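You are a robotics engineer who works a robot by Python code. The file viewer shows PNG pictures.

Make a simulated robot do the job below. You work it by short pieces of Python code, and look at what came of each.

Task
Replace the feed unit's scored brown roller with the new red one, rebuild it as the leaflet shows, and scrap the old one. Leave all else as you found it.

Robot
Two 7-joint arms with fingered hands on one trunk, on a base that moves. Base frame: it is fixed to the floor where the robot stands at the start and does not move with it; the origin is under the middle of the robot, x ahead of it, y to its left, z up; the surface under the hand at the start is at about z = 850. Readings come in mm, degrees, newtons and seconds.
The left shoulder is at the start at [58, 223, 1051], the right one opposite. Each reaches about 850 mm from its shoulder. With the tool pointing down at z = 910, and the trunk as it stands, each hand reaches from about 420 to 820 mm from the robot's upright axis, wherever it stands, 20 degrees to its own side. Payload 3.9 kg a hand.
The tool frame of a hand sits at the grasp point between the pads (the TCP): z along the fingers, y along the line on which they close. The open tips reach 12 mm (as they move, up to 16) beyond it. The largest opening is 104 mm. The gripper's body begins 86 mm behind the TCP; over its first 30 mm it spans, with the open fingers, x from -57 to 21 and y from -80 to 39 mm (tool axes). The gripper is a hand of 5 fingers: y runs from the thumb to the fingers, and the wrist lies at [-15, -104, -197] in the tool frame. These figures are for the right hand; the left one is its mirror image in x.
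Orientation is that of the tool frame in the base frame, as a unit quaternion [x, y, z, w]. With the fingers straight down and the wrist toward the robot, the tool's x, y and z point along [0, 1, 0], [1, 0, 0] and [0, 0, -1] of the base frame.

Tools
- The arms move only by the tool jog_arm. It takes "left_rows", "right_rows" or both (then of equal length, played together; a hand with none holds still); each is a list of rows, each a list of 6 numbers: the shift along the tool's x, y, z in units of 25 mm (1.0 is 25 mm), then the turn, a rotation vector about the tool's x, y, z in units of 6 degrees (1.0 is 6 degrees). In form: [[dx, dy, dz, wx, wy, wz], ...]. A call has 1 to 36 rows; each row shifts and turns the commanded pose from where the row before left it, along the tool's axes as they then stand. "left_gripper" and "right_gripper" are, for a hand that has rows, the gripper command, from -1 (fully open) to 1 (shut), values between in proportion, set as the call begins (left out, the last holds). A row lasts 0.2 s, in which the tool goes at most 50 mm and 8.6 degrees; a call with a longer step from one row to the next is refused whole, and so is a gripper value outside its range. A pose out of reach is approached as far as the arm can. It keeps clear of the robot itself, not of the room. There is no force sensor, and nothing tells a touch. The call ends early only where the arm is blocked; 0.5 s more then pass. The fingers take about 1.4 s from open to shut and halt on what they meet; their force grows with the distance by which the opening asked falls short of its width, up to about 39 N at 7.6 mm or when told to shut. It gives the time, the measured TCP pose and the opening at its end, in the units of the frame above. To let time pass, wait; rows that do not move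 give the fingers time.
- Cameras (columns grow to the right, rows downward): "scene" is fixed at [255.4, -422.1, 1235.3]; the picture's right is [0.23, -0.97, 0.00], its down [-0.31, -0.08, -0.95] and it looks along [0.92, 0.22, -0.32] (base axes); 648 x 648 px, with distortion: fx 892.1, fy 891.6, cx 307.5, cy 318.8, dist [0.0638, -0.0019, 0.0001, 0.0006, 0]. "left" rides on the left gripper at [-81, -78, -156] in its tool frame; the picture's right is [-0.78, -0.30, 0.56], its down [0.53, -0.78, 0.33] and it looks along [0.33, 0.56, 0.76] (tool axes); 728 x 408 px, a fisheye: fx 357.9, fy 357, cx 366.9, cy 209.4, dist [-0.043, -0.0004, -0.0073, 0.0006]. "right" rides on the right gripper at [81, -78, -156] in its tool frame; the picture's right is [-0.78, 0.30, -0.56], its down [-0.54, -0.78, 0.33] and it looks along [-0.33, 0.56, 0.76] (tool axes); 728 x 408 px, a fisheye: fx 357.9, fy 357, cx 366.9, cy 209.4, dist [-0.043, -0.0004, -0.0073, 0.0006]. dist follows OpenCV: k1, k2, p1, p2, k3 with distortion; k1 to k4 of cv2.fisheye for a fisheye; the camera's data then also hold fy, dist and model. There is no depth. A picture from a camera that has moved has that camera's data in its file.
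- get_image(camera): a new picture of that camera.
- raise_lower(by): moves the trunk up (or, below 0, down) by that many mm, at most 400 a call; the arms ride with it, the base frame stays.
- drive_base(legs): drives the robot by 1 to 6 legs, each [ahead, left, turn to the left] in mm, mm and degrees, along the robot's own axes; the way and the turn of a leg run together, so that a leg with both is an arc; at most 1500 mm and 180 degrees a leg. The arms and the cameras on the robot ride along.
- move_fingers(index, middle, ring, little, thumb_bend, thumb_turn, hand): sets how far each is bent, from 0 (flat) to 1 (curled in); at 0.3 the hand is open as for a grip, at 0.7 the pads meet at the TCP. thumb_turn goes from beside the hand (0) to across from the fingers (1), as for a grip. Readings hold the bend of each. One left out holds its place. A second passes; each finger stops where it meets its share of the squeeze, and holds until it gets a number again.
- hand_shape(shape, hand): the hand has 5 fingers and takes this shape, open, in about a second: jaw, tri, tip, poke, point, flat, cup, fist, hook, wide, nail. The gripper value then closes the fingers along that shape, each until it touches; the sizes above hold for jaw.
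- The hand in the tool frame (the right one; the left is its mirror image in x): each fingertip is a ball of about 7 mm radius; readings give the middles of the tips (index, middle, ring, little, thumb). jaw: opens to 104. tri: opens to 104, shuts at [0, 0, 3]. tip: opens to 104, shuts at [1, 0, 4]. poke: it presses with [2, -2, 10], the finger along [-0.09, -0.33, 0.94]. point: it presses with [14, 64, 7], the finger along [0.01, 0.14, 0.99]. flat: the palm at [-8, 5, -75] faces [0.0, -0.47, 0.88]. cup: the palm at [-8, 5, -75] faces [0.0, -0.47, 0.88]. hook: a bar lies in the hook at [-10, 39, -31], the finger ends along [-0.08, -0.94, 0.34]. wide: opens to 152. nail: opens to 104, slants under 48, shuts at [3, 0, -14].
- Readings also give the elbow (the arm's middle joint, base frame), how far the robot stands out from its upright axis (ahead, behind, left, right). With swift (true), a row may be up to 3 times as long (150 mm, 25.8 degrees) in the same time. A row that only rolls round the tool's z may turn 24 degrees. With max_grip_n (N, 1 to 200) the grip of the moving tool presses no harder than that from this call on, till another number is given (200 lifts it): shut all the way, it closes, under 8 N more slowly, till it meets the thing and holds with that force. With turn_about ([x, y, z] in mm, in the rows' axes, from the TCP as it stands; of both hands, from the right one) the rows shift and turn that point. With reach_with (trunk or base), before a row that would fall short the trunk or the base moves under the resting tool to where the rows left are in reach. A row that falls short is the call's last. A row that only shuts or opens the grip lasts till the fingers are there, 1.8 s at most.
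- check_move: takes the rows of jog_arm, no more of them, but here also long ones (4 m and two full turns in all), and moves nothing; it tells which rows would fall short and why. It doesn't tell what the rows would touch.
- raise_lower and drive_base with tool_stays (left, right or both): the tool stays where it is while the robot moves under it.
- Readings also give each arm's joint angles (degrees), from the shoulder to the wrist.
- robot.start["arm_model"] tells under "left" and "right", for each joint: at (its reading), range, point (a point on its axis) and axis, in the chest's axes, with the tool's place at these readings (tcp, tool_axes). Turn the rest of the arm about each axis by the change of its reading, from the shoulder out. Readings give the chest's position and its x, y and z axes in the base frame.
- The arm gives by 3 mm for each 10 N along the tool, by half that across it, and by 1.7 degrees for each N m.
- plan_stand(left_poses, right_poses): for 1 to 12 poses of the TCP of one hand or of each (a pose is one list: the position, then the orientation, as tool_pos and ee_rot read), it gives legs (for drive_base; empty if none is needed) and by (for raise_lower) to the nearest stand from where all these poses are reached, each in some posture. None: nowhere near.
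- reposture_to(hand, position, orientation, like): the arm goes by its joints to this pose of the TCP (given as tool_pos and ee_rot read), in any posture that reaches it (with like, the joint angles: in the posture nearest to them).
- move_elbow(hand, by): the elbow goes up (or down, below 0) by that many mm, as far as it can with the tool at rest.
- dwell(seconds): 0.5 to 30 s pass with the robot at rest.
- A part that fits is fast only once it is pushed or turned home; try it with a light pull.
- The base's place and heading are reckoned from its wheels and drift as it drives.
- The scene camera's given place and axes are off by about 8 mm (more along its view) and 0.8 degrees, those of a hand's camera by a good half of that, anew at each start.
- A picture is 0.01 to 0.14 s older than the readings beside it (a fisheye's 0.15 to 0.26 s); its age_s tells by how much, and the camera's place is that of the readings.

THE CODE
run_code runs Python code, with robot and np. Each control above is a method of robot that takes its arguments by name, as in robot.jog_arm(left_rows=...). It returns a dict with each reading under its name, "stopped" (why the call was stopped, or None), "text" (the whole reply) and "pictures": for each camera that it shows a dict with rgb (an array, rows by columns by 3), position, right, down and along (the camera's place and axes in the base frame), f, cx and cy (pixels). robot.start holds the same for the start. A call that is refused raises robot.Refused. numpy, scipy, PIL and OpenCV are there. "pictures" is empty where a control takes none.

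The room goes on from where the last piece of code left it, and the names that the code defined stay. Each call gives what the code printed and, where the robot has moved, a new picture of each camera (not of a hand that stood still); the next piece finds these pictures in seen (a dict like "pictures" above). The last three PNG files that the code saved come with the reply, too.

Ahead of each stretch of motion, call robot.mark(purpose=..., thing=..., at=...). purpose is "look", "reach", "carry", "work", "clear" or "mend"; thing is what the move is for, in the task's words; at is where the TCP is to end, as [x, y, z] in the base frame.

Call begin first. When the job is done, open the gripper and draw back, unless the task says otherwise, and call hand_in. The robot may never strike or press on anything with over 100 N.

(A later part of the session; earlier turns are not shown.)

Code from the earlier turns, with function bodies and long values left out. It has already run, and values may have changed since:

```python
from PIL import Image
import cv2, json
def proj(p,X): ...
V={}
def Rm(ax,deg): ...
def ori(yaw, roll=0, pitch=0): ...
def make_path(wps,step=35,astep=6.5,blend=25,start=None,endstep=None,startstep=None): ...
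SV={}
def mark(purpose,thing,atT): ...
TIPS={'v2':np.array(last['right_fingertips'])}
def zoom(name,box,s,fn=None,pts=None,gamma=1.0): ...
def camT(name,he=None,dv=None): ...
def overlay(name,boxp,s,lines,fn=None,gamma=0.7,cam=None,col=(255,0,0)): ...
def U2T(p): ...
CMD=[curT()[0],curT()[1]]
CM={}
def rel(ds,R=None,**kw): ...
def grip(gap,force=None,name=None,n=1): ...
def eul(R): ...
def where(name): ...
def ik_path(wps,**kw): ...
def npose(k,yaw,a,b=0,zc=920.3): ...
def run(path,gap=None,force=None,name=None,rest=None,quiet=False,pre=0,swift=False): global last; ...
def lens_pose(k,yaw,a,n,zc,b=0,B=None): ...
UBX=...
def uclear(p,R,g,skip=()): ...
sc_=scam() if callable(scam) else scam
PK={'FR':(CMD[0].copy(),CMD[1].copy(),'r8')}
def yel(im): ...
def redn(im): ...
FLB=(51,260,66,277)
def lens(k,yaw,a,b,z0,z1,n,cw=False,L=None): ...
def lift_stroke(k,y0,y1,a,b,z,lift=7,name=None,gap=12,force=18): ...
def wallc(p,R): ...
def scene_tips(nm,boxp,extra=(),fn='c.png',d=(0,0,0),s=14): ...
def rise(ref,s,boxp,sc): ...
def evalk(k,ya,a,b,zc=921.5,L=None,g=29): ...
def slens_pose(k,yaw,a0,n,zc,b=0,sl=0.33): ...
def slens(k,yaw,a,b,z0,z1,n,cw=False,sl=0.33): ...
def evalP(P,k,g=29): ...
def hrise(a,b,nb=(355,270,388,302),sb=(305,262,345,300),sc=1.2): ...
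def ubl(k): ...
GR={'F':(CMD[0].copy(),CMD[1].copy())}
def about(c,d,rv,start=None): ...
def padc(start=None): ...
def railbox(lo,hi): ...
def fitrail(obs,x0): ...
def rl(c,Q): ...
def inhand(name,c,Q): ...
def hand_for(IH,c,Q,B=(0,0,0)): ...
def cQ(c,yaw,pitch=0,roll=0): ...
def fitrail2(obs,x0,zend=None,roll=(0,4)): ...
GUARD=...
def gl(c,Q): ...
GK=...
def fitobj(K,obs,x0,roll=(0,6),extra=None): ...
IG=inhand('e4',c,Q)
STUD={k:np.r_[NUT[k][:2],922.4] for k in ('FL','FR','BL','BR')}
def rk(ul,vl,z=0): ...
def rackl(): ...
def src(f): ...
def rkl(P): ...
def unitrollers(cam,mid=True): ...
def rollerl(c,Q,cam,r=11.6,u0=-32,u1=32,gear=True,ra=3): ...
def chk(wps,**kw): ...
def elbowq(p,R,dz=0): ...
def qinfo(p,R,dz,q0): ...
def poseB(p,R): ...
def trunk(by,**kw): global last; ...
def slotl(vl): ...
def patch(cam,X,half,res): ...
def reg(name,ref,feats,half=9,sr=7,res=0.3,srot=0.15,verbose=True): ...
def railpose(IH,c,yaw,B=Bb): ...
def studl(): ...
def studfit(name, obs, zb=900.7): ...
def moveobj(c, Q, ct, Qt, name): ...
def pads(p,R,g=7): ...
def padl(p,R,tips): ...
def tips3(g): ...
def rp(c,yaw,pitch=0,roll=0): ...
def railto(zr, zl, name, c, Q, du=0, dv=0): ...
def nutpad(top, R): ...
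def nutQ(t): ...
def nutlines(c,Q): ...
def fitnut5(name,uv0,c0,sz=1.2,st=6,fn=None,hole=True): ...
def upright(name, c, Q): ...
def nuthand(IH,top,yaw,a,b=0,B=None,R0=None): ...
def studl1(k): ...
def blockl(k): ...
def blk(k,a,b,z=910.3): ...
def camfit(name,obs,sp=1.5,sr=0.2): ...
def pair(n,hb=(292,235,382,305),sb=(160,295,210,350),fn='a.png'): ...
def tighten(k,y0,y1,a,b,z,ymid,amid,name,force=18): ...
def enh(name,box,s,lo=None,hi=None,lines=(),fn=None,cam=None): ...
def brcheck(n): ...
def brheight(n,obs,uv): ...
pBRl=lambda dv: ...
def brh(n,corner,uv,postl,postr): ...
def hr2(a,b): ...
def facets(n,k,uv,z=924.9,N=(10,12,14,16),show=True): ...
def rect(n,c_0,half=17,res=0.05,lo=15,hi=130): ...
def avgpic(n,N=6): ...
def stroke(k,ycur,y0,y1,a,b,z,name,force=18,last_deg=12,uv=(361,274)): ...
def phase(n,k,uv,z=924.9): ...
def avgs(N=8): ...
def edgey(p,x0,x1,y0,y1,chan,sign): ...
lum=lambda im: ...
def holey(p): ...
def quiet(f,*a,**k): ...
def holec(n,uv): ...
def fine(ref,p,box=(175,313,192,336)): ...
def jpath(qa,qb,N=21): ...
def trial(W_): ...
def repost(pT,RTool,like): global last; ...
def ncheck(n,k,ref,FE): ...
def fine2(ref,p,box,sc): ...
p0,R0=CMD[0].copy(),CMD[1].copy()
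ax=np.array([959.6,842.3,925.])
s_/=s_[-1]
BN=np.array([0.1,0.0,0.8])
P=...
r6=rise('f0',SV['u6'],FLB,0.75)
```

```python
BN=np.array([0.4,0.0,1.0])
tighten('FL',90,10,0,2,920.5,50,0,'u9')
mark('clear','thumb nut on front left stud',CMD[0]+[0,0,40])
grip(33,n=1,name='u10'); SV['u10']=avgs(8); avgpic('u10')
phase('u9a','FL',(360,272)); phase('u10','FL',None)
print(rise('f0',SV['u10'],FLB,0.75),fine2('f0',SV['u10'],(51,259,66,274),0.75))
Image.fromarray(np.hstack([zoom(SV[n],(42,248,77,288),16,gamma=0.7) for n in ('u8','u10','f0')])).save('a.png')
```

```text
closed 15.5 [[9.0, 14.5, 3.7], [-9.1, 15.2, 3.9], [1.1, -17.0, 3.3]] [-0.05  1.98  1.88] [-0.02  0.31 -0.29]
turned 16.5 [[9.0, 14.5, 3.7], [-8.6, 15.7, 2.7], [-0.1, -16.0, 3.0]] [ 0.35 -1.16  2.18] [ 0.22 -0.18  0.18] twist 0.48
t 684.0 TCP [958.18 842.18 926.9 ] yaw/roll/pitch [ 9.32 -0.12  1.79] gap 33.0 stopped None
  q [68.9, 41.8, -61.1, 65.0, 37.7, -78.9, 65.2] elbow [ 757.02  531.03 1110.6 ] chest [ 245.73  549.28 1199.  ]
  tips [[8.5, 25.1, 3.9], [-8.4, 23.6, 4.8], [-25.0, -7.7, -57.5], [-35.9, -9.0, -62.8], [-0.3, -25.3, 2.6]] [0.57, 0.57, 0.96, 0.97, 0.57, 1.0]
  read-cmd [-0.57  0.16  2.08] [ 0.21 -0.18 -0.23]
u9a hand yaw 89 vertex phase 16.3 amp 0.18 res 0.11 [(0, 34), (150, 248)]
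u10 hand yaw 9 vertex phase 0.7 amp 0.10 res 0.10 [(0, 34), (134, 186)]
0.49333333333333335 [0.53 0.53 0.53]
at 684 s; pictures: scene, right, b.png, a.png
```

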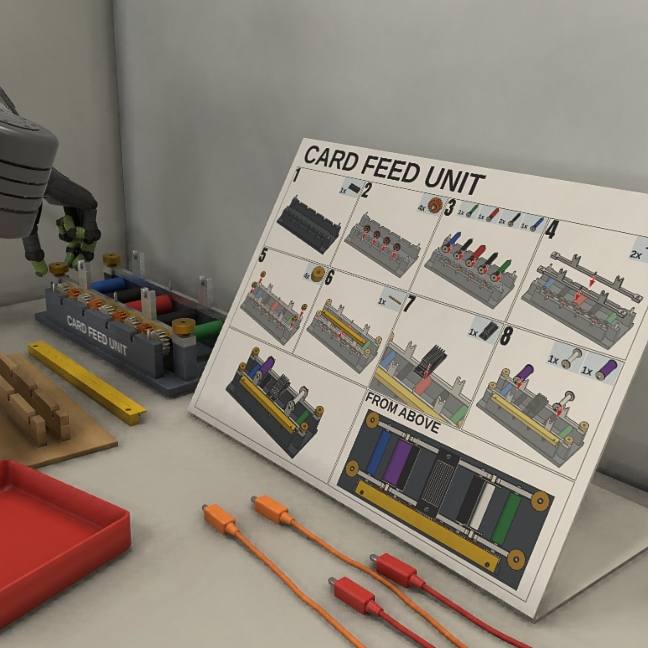

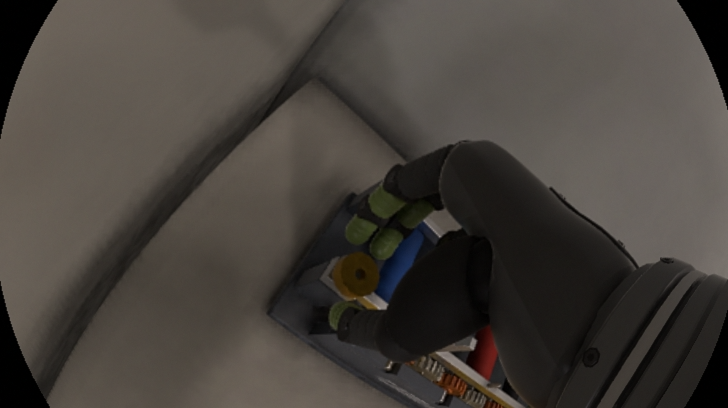

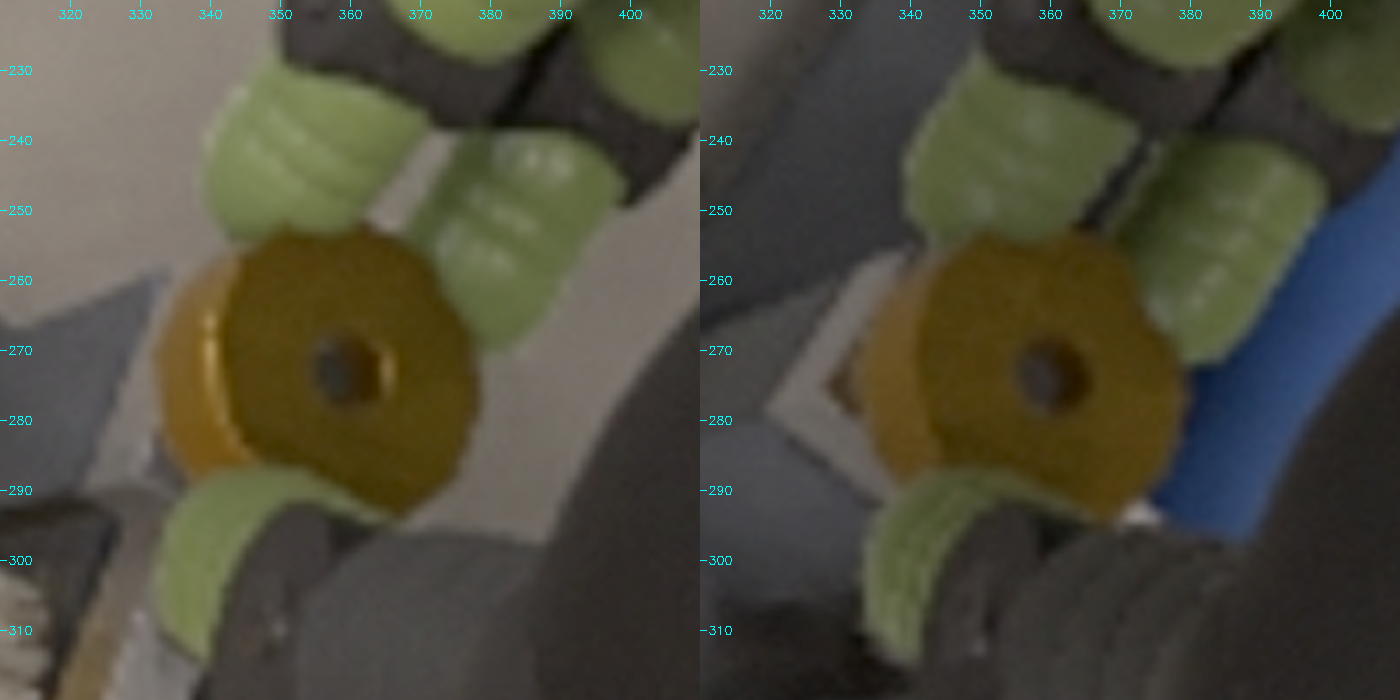

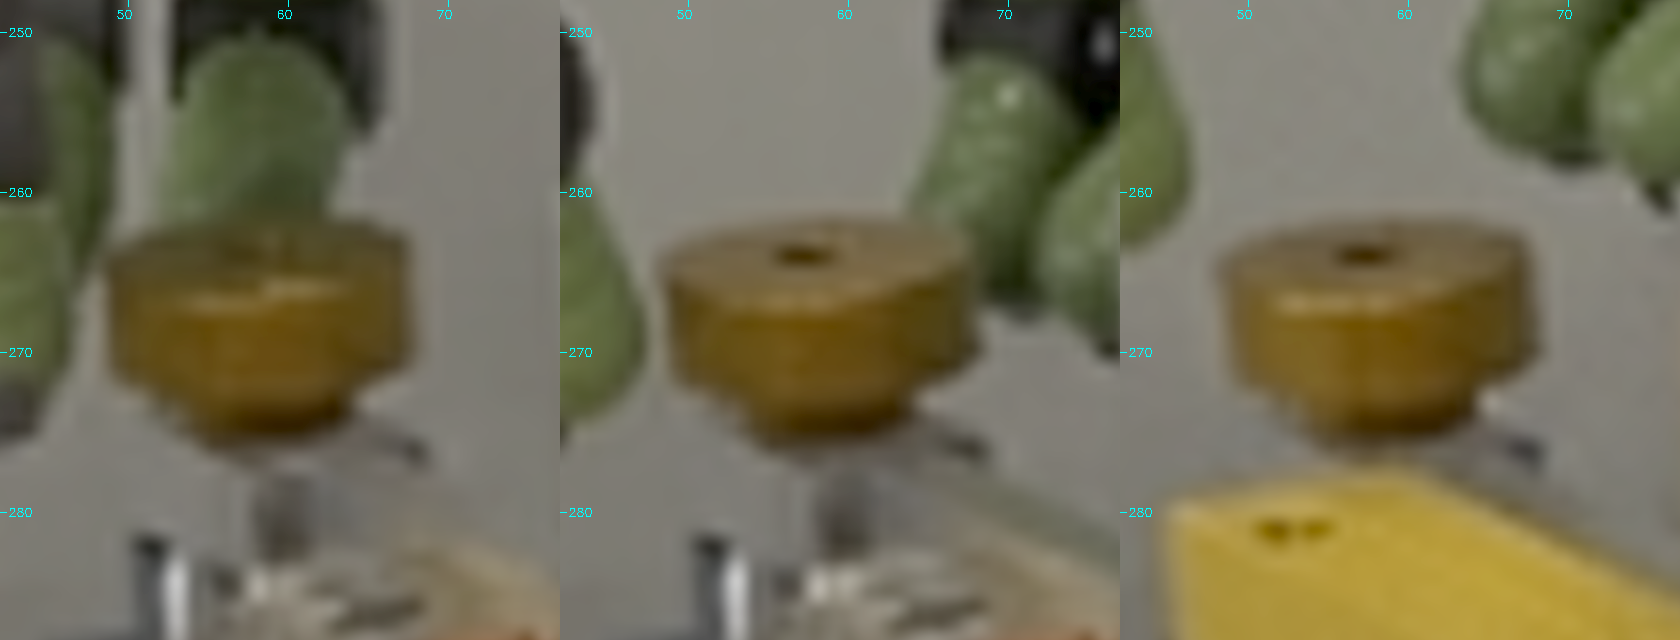

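```python
def sil(p,xs,y0,y1):
    im=p['rgb'].astype(float); out=[]
    for x_ in xs:
        col=im[y0:y1+1,x_,2]; a,b=col[0],col[-1]; out.append(y0+((col-b)/(a-b)).clip(0,1).sum()-0.5)
    return np.array(out)
for n in ('f0','u10','u8','u7'):
    p=SV[n]; t=sil(p,range(51,64),259,264); bl=sil(p,range(50,53),269,274); br=sil(p,range(65,68),268,273)
    im=p['rgb'].astype(float).mean(2)[262:267,55:61]; w=np.maximum(np.percentile(im,75)-im-4,0)
    print(n,'top %.2f'%t.mean(),t.round(1),'bl %.2f br %.2f'%(bl.mean(),br.mean()),'hole %.2f'%(262+w.sum(1)@np.arange(5)/w.sum()))
a=enh('u10',(325,245,390,305),12,20,130); c_0=proj(camT('f0'),np.r_[STUD['FL'][:2],924.9])[0]; x0,y0=int(c_0[0])-35,int(c_0[1])-29
b=enh('f0',(x0,y0,x0+65,y0+60),12,20,130); Image.fromarray(np.hstack([a,b])).save('a.png')
```

```text
f0 top 262.08 [262.7 262.3 262.2 262.  262.  262.4 262.4 262.3 261.9 261.8 261.6 261.7 261.6] bl 272.31 br 271.83 hole 263.89
u10 top 262.07 [262.6 262.3 262.1 262.  262.1 262.5 262.5 262.4 262.  261.7 261.5 261.6 261.6] bl 272.42 br 271.82 hole 264.01
u8 top 261.87 [262.4 262.  261.8 262.  262.  261.9 261.4 261.4 261.3 262.2 261.9 261.9 262.1] bl 272.38 br 271.69 hole 263.56
u7 top 261.45 [261.5 261.5 261.8 262.  261.6 261.  260.8 261.5 261.7 261.5 261.  261.6 261.3] bl 271.73 br 271.04 hole 263.01
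at 684 s; pictures: a.png
```

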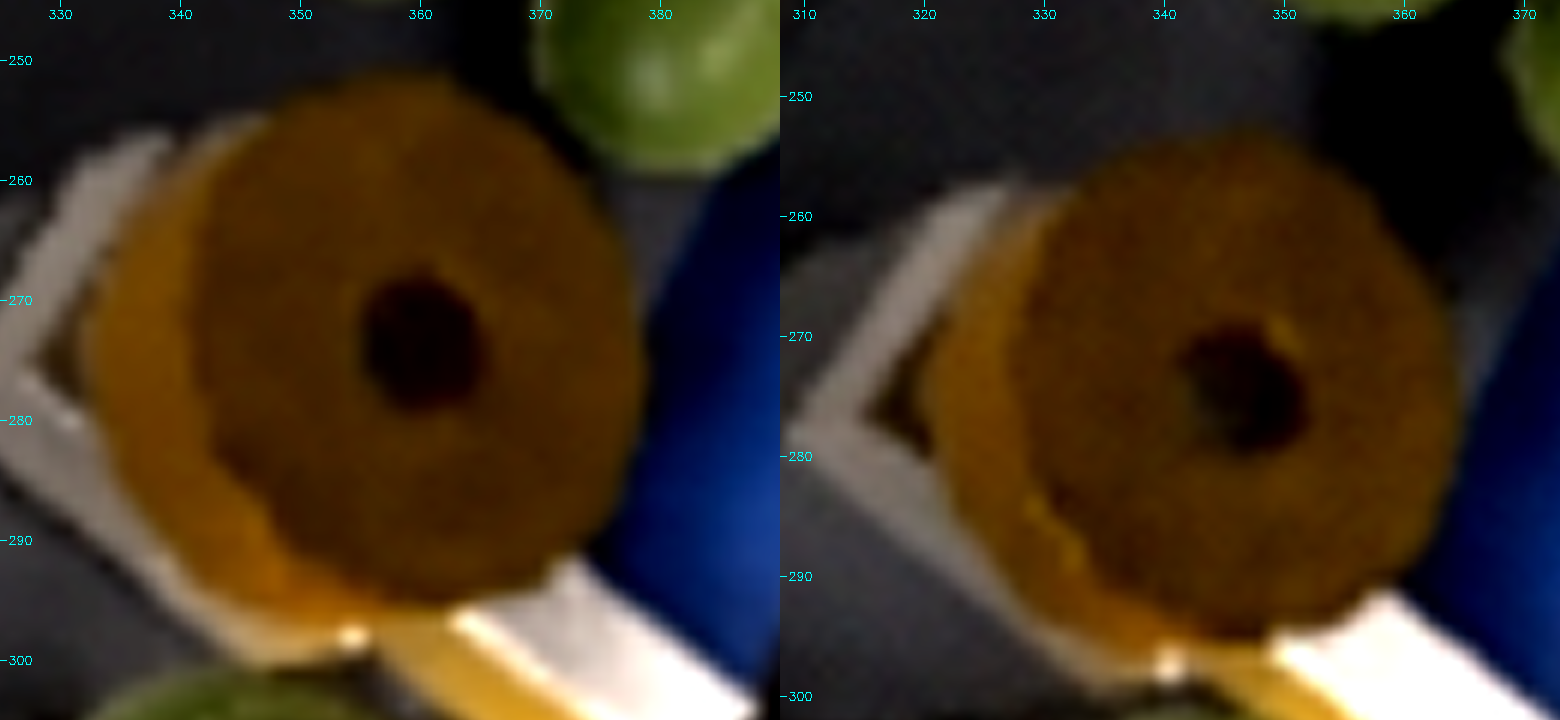

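```python
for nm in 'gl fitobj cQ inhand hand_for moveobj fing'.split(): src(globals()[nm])
print(GK); print('IG',IG)
for k in ('guard',):
    print('GR',GR[k][0],eul(GR[k][1]),'PK',PK[k][0],eul(PK[k][1]))
print(GR.keys(),PK.keys())
for n in ('g0','g1','g2','g3','e0','e1','e2','e3','e4','e5','e6'):
    if n in CM: print(n,CM[n][0].round(1),eul(CM[n][1]).round(1),TIPS[n][[0,1,4]].tolist())
print(UBX)
ims=[cv2.putText(V[n][0]['rgb'].copy(),n,(20,30),0,1,(255,0,0),2) for n in ('e0','e1','e2','e3','e5','e6') if n in V]
while len(ims)%2: ims.append(0*ims[0])
Image.fromarray(np.vstack([np.hstack(ims[i:i+2]) for i in range(0,len(ims),2)])).save('a.png')
ims=[zoom(SV[n],(20,240,220,440),3,gamma=0.8) for n in ('e0','e1','e2','e3','e5','e6') if n in SV]
while len(ims)%3: ims.append(0*ims[0])
Image.fromarray(np.vstack([np.hstack(ims[i:i+3]) for i in range(0,len(ims),3)])).save('b.png')
```

```text
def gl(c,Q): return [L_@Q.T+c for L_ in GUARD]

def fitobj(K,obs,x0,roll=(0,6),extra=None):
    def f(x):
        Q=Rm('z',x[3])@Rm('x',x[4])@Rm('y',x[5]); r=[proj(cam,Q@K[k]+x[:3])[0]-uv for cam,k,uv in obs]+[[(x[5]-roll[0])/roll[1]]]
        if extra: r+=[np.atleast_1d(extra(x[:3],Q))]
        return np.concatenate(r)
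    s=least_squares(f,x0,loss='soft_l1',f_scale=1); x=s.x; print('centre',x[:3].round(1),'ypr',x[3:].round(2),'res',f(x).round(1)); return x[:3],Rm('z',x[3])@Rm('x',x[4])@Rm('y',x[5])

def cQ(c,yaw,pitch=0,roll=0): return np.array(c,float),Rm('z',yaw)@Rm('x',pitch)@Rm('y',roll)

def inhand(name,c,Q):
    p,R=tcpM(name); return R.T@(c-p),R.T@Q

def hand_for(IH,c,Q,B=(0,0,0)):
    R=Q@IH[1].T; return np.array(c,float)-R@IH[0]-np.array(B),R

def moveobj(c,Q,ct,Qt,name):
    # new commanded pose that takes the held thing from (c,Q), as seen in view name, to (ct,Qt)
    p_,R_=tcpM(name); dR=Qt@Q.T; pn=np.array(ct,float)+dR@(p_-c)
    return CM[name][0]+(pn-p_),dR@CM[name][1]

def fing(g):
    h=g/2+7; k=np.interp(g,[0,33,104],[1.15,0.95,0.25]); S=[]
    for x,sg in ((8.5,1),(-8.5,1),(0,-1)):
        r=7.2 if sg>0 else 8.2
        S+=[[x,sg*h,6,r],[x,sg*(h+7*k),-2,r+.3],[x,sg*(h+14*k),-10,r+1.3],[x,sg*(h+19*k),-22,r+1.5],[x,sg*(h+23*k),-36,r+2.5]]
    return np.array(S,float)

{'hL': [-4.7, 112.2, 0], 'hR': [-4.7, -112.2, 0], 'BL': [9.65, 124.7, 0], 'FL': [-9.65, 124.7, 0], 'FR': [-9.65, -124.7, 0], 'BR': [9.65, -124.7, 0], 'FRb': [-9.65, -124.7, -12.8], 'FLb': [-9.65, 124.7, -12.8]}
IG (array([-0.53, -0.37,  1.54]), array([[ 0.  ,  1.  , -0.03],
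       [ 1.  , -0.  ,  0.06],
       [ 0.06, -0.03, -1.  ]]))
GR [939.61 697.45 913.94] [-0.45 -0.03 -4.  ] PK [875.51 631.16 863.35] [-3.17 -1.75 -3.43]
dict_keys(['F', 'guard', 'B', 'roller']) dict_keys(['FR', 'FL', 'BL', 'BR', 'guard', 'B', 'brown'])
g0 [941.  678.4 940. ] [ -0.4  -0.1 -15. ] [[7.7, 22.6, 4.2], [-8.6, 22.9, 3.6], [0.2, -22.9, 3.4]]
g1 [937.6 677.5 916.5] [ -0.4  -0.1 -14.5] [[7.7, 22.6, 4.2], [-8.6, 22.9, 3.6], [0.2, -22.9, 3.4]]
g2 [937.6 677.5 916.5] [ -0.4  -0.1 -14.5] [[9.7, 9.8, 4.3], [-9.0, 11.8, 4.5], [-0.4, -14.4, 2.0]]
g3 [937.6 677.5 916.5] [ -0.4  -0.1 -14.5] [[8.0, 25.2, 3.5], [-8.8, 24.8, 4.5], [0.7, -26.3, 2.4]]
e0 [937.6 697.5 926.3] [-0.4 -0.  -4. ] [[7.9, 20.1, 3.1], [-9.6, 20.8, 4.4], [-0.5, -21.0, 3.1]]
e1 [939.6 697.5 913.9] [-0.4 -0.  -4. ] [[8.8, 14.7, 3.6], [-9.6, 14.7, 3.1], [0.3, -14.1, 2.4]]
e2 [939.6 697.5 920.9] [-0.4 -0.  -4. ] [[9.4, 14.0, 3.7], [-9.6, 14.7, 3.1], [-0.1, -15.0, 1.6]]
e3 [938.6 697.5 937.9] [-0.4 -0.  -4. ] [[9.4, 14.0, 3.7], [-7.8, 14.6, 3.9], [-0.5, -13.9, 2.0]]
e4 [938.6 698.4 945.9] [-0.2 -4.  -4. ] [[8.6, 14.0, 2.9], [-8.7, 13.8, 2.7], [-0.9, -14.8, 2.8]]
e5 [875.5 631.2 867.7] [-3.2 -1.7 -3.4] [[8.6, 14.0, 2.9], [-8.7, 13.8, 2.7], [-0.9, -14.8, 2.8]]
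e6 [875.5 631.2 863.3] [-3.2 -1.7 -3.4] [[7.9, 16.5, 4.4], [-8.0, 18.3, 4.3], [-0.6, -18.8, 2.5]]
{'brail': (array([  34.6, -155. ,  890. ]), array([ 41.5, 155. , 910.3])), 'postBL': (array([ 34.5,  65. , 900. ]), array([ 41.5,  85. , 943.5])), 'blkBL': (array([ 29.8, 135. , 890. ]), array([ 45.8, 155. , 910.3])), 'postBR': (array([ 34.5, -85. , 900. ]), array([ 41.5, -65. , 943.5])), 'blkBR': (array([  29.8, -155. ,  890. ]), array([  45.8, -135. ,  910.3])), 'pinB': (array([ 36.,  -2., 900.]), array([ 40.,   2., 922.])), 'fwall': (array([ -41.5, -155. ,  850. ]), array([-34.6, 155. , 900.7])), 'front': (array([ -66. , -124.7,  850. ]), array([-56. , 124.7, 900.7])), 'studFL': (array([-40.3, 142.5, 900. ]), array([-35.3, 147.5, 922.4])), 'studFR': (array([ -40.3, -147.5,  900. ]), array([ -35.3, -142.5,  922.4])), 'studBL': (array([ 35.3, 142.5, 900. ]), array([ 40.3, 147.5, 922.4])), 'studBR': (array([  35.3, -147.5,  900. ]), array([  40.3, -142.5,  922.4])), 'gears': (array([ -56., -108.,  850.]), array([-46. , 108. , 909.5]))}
at 684 s; pictures: a.png, b.png
```

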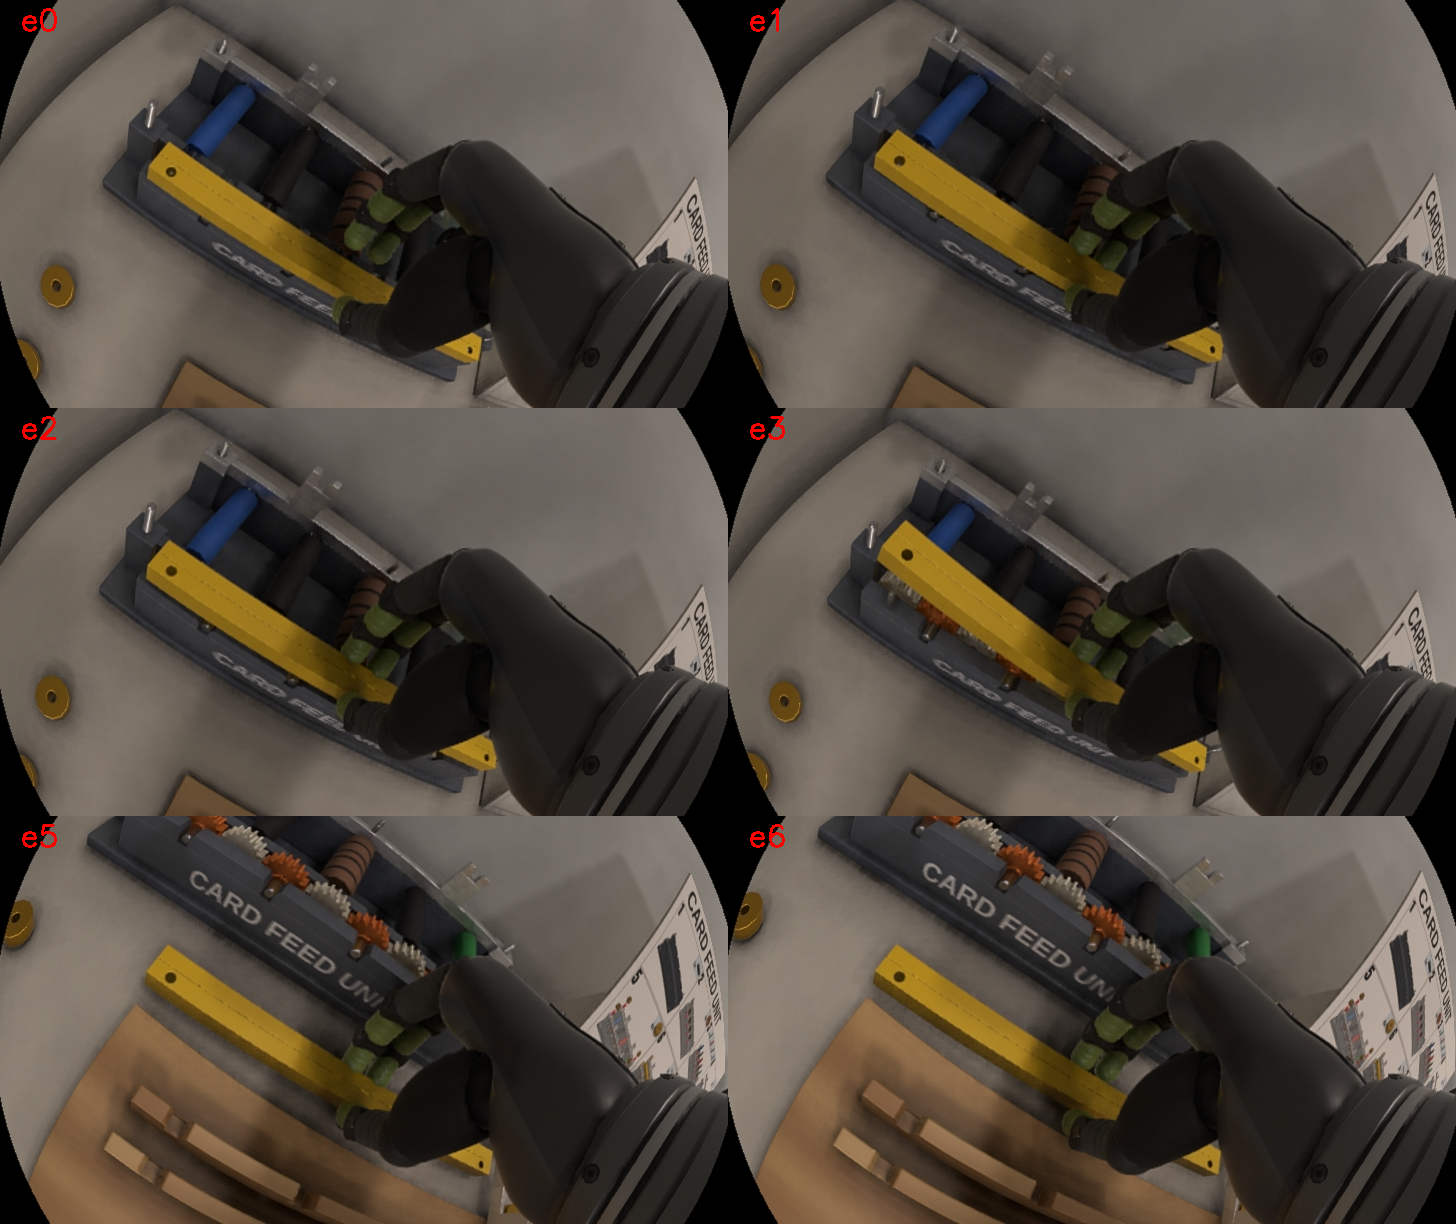

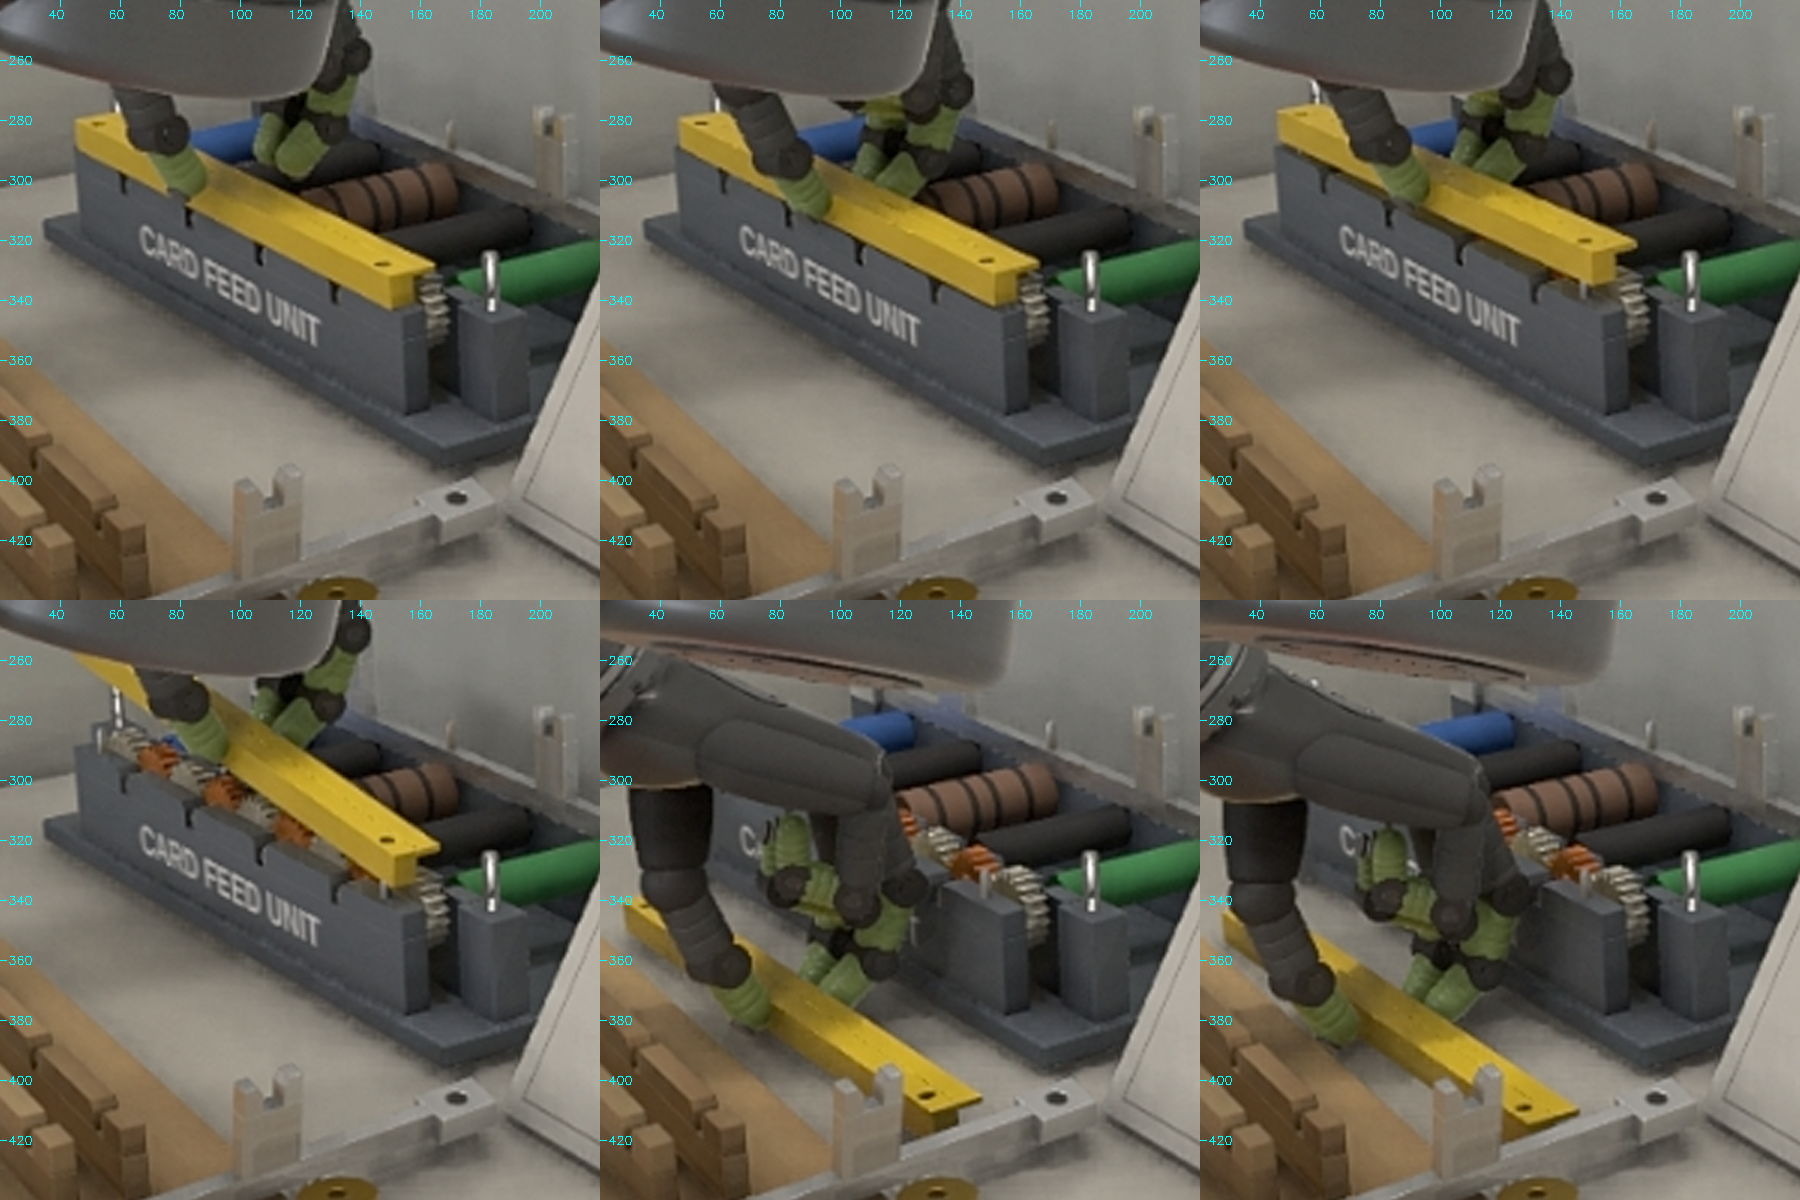

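```python
s=SV['u10']
a=zoom(s,(20,332,60,364),20,gamma=0.8); b=zoom(s,(112,398,152,430),20,gamma=0.8)
Image.fromarray(np.hstack([a,b])).save('a.png')
PIN={'L':U2T([-61.1,112.2,900.7]),'R':U2T([-61.1,-112.2,900.7])}
pinl=lambda: [np.array([PIN[k],PIN[k]+[0,0,11]]) for k in PIN]
a=overlay(s,(36,270,76,302),20,pinl(),cam=sc_); b=overlay(s,(130,318,170,350),20,pinl(),cam=sc_)
Image.fromarray(np.hstack([a,b])).save('b.png')
print(PIN); print([L_.round(1).tolist() for L_ in GUARD if len(L_)<8])
```

```text
{'L': array([935.98, 809.48, 900.7 ]), 'R': array([934.22, 585.08, 900.7 ])}
[[[-9.6, -124.7, 0.0], [0.0, -124.7, 0.0], [9.6, -124.7, 0.0]], [[9.6, 124.7, 0.0], [0.0, 124.7, 0.0], [-9.6, 124.7, 0.0]], [[-9.6, -124.7, -3.0], [-9.6, -124.7, 0.0]], [[9.6, -124.7, -3.0], [9.6, -124.7, 0.0]], [[9.6, 124.7, -3.0], [9.6, 124.7, 0.0]], [[-9.6, 124.7, -3.0], [-9.6, 124.7, 0.0]], [[-9.6, -124.7, -3.0], [0.0, -124.7, -3.0], [9.6, -124.7, -3.0]], [[9.6, 124.7, -3.0], [0.0, 124.7, -3.0], [-9.6, 124.7, -3.0]], [[-9.6, -124.7, 0.0], [0.4, -124.7, 0.0]], [[0.4, 124.7, 0.0], [-9.6, 124.7, 0.0]], [[-9.6, -124.7, -12.8], [-9.6, -124.7, 0.0]], [[0.4, -124.7, -12.8], [0.4, -124.7, 0.0]], [[0.4, 124.7, -12.8], [0.4, 124.7, 0.0]], [[-9.6, 124.7, -12.8], [-9.6, 124.7, 0.0]], [[-9.6, -124.7, -12.8], [0.4, -124.7, -12.8]], [[0.4, 124.7, -12.8], [-9.6, 124.7, -12.8]]]
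at 684 s; pictures: a.png, b.png
```

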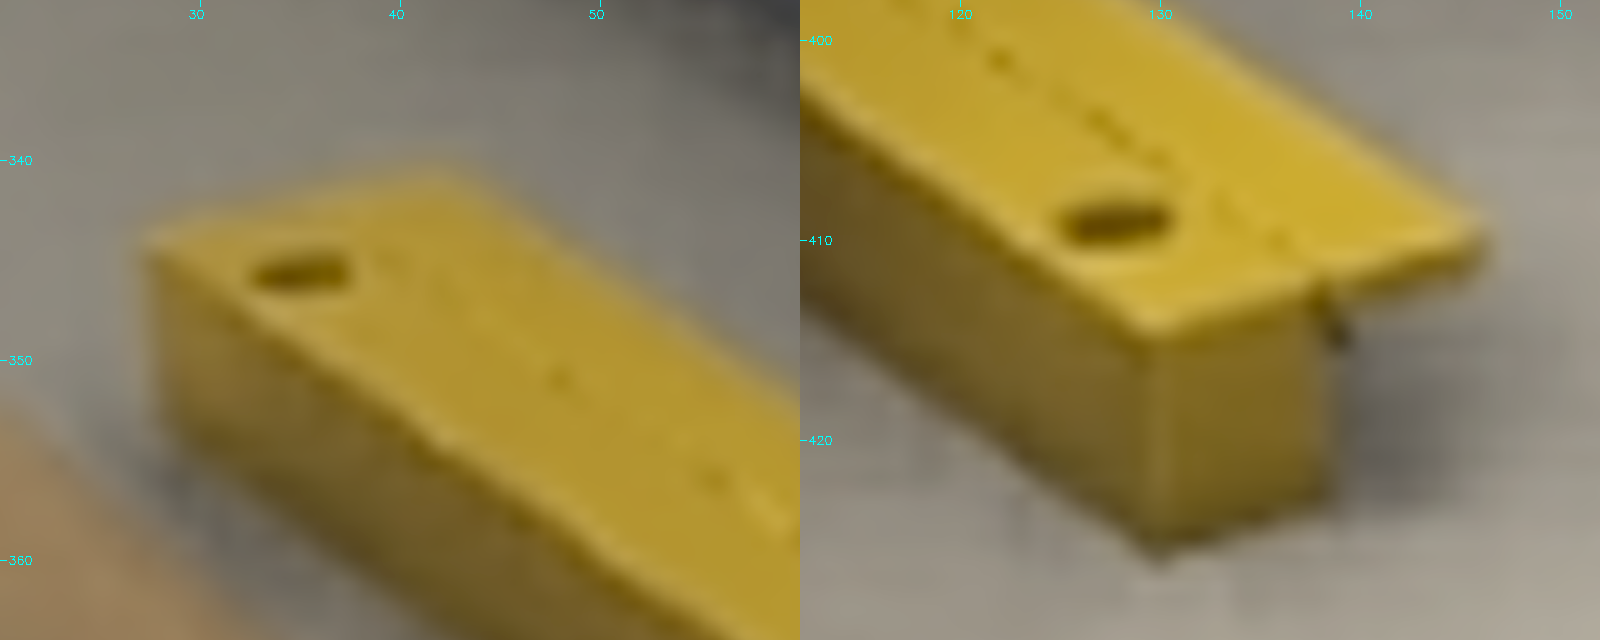

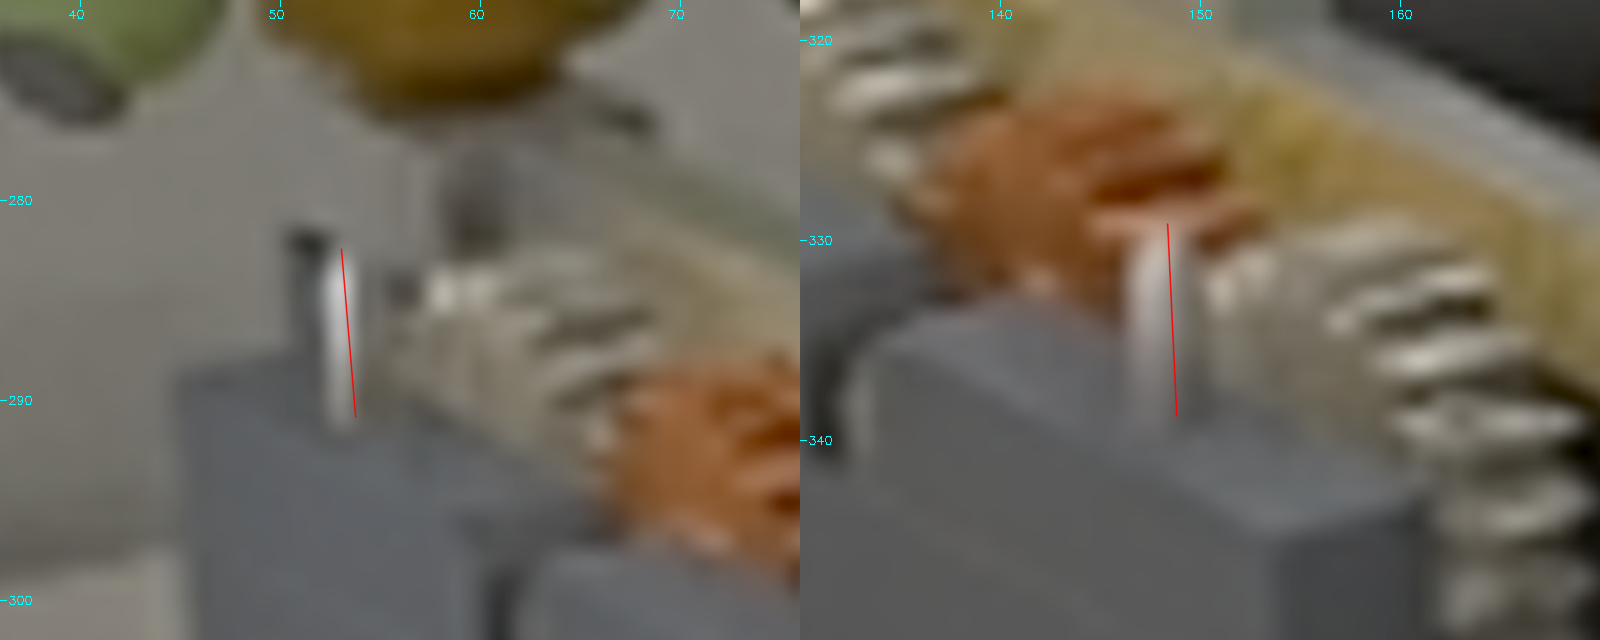

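```python
obs=[(sc_,'hL',(35.1,345.7)),(sc_,'hR',(127.7,409.1)),(sc_,'FL',(27.0,343.9)),(sc_,'BL',(42.6,340.3)),(sc_,'FR',(129.6,414.3)),(sc_,'BR',(146.6,409.4)),(sc_,'FRb',(130,426.2))]
cG,QG=fitobj(GK,obs,[876,629,861.5,-3,0,0],roll=(0,0.5),extra=lambda c_0,Q_0:[(c_0[2]-861.7)/0.3,Q_0[2,1]/0.002])
yawG=np.degrees(np.arctan2(QG[1,0],QG[0,0]))
def gpose(c_0,Q_0,dz=0,b=-6,off=22,B=None):
    yaw=np.degrees(np.arctan2(Q_0[1,0],Q_0[0,0])); R=Rm('z',yaw)@ori(0,0,b)
    return c_0+Q_0@[0,off,-2.3]+[0,0,dz]-R@[0,0.3,5.6]-(BN if B is None else B),R
BN=np.array([0.3,-0.3,1.2])
ph,Rh=gpose(cG,QG,20); print(ph,eul(Rh))
p0=CMD[0].copy()
W=[(p0+[0,0,42],None),(np.array([895,740,968.]),Rh),(ph+[0,0,35],Rh),(ph,Rh)]
ik_path(W); r=chk(W); print(min(uclear(p,R,29)[:2] for p,R in make_path(W,start=CMD)[2:]))
```

```text
centre [876.  629.5 861.7] ypr [-2.43 -0.04  0.  ] res [ 0.1 -0.2  0.1 -0.1 -0.3 -0.5 -0.  -0.3 -0.3  0.3  0.4  0.1 -0.   0.3  0.  -0.1 -0.3]
[875.77 651.81 883.7 ] [-2.41 -0.25 -5.99]
11 rows; leaflet 121 wall 20 ikerr 0.0 end q [ 48.  73. -64. 113.  30. -87. 101.] elbow [ 752.  345. 1126.]
11 every row is in reach
right fingertips at the last pose, as now bent (base frame): [[1116.0, 26.0, 885.0], [1105.0, 13.0, 885.0], [1066.0, 22.0, 943.0], [1057.0, 15.0, 948.0], [1071.0, 49.0, 881.0]]
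(np.float64(10.0), 'front')
at 684 s; pictures: scene
```

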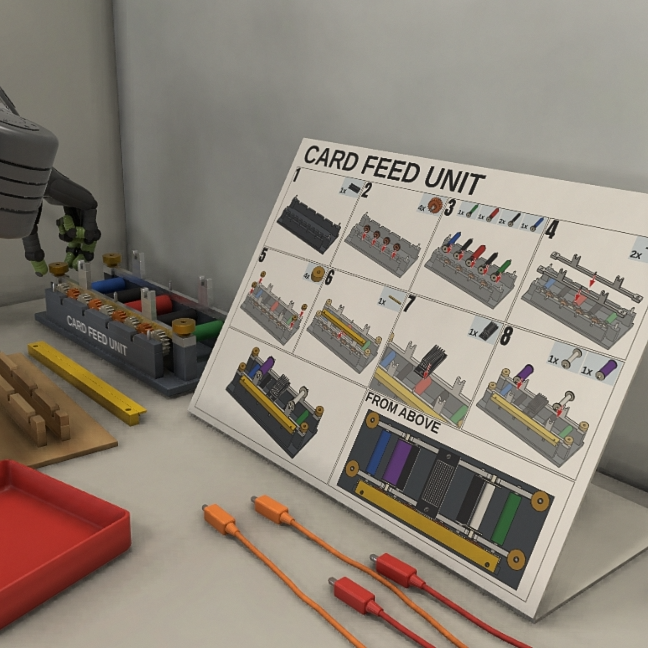

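```python
pg,Rg=gpose(cG,QG,0); print(uclear(pg+BN,Rg,28)[:2])
mark('reach','yellow guard',pg)
path=make_path(W,start=CMD)
run(path,gap=31,name='v0',rest=4); avgpic('v0'); SV['v0']=avgs(4)
overlay('v0',(140,130,520,400),3,gl(cG,QG),'a.png')
scene_tips('v0',(30,330,130,410),gl(cG,QG),'b.png',s=10)
```

```text
(np.float64(5.0), 'front')
t 687.1 TCP [873.37 650.36 887.9 ] yaw/roll/pitch [-2.68 -0.14 -5.95] gap 31.3 stopped None
  q [47.8, 73.1, -63.3, 114.2, 30.2, -87.9, 101.1] elbow [ 752.96  344.94 1127.5 ] chest [ 245.29  547.63 1198.3 ]
  tips [[8.5, 23.0, 3.9], [-8.7, 22.3, 4.0], [-25.0, -6.8, -55.7], [-35.9, -8.8, -61.9], [0.1, -23.0, 3.3]] [0.58, 0.58, 0.95, 0.96, 0.58, 1.0]
  read-cmd [-2.4  -1.44  4.2 ] [ 0.14  0.05 -0.25]
at 687 s; pictures: scene, right, a.png, b.png
```

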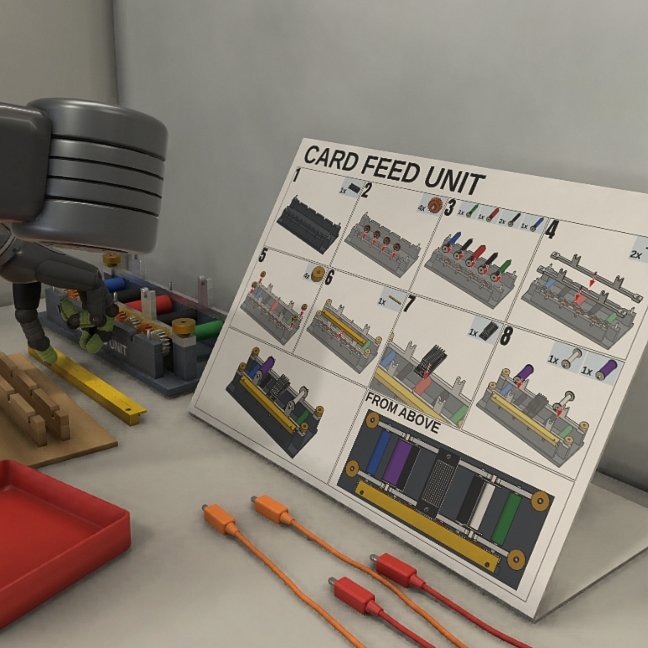

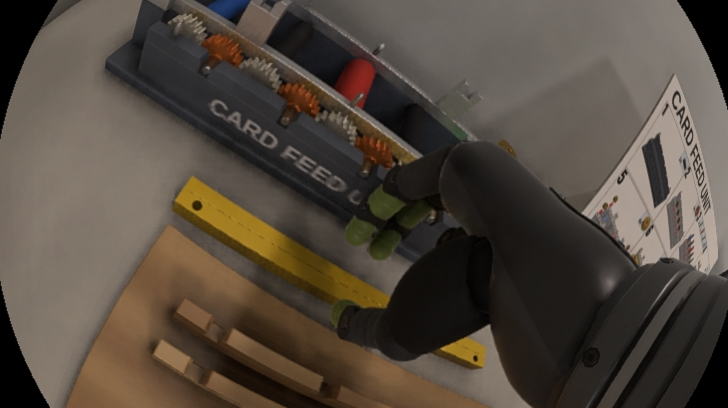

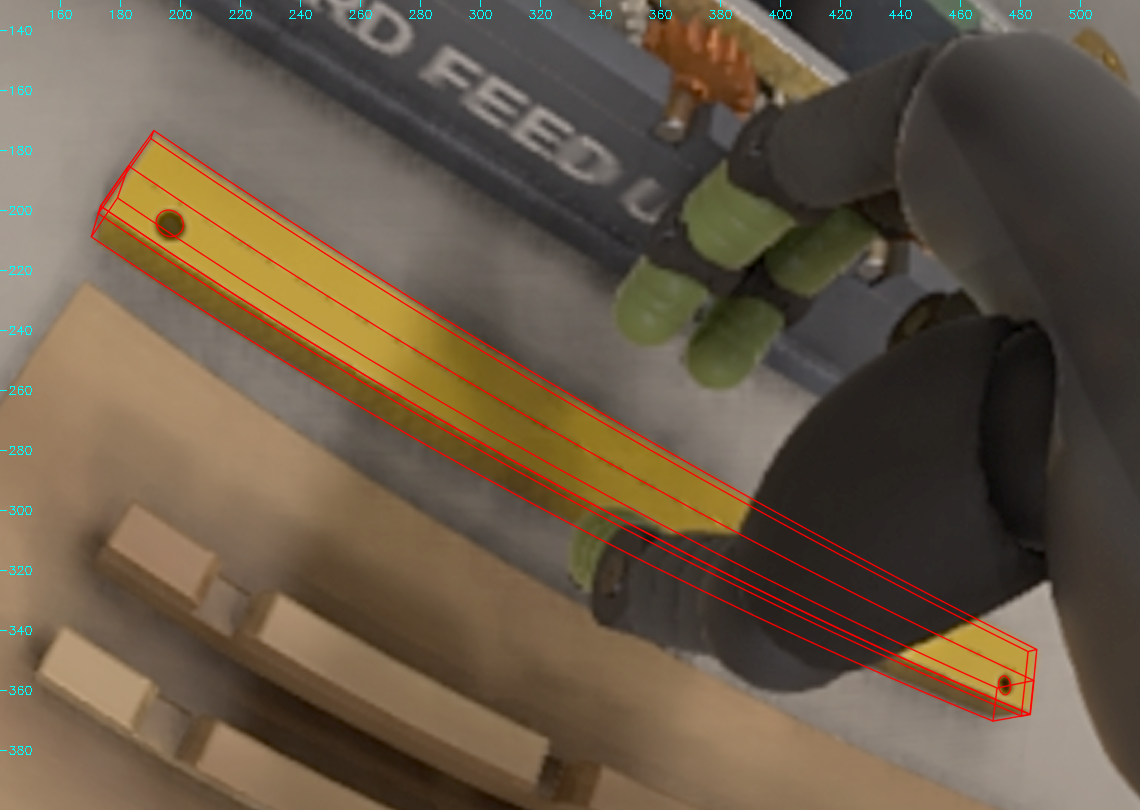

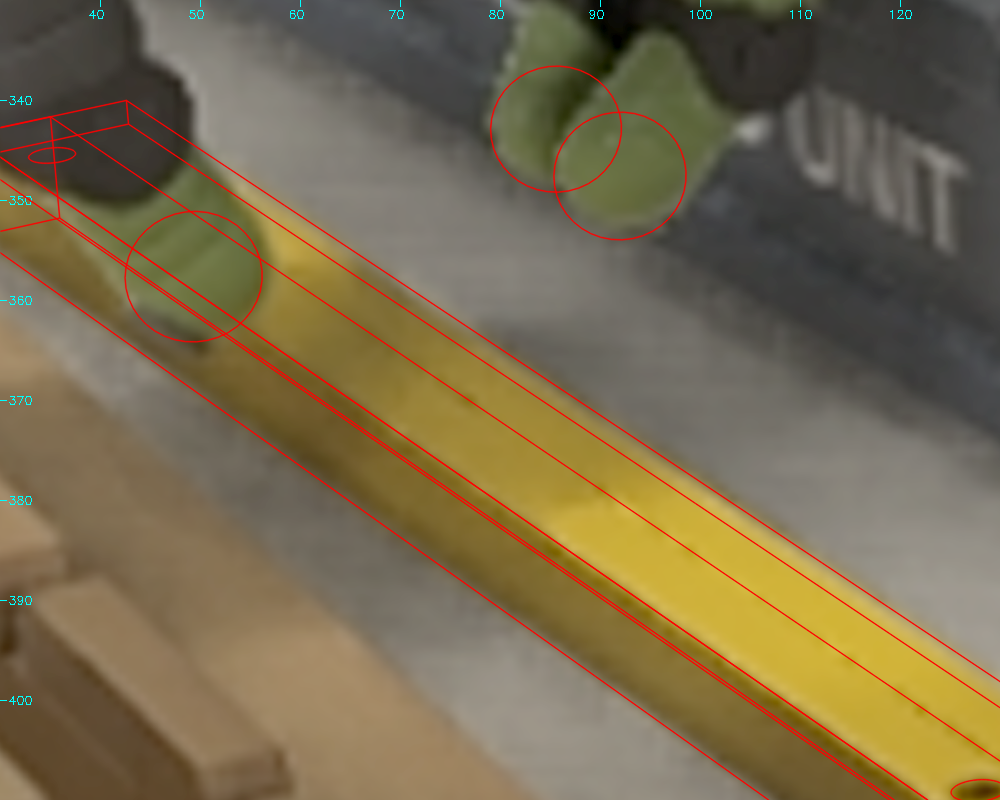

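```python
def holepx(n,uv,r=6):
    im=V[n][0]['rgb'].astype(float)[...,:2].mean(2) if isinstance(n,str) else n['rgb'].astype(float)[...,:2].mean(2)
    for _ in range(3):
        x0,y0=int(round(uv[0])),int(round(uv[1])); P=im[y0-r:y0+r+1,x0-r:x0+r+1]; yy,xx=np.mgrid[-r:r+1,-r:r+1]; m=np.hypot(xx,yy)<=r+0.3
        hi=np.percentile(P[m],80); lo=P[m].min(); w=np.clip((hi-0.25*(hi-lo)-P)/(0.5*(hi-lo)),0,1)*m; uv=np.array([x0+(w*xx).sum()/w.sum(),y0+(w*yy).sum()/w.sum()])
    return uv
hL=holepx('v0',(196.5,205),7); hR=holepx('v0',(475,358),4); print(hL,hR)
camfit('v0',[(cG+QG@GK['hL'],hL),(cG+QG@GK['hR'],hR)]); p_,R_=where('v0')
pt,_=gpose(cG,QG,0,B=np.zeros(3)); d=pt-p_; print(d)
d=d+[0.3,0,0.2]
rel([(d[0]*0.8,d[1],-10),d],step=12,gap=27.5,rest=2,name='v1')
hL=holepx('v1',proj(camT('v1'),cG+QG@GK['hL'])[0],7); hR=holepx('v1',proj(camT('v1'),cG+QG@GK['hR'])[0],4); print(hL,hR)
camfit('v1',[(cG+QG@GK['hL'],hL),(cG+QG@GK['hR'],hR)]); p_,R_=where('v1'); print(pt-p_)
scene_tips('v1',(30,340,130,410),gl(cG,QG),'b.png',s=10)
```

```text
[196.66 205.18] [474.97 358.07]
dv [ 0.13  0.31  0.26  0.06 -0.02 -0.09] [ 0.  -0.1 -0.   0.1]
v0 true [873.41 650.68 888.1 ] [-2.78 -0.09 -5.96] true-cmd [-2.36 -1.13  4.4 ] [ 0.2   0.03 -0.34]
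[  2.66   0.83 -23.2 ]
t 688.8 TCP [877.72 651.81 864.6 ] yaw/roll/pitch [-2.58 -0.19 -6.04] gap 27.5 stopped None
  q [45.7, 71.6, -64.3, 111.3, 27.7, -85.2, 102.3] elbow [ 751.41  348.74 1116.7 ] chest [ 242.53  547.05 1198.5 ]
  tips [[9.7, 19.9, 4.0], [-9.2, 20.1, 3.1], [-24.6, -7.4, -54.6], [-35.8, -8.2, -62.0], [-0.3, -19.9, 1.5]] [0.6, 0.61, 0.95, 0.96, 0.59, 1.0]
  read-cmd [-1.   -0.82  3.89] [ 0.08 -0.05 -0.15]
[206.24 190.54] [503.21 358.56]
dv [ 0.39  0.23 -1.88  0.2   0.03 -0.09] [ 0.1 -0.1 -0.3  0.1]
v1 true [877.92 652.42 862.39] [-2.68  0.   -6.02] true-cmd [-0.81 -0.22  1.68] [ 0.28 -0.02 -0.24]
[-1.85 -0.91  2.52]
at 689 s; pictures: scene, right, b.png
```

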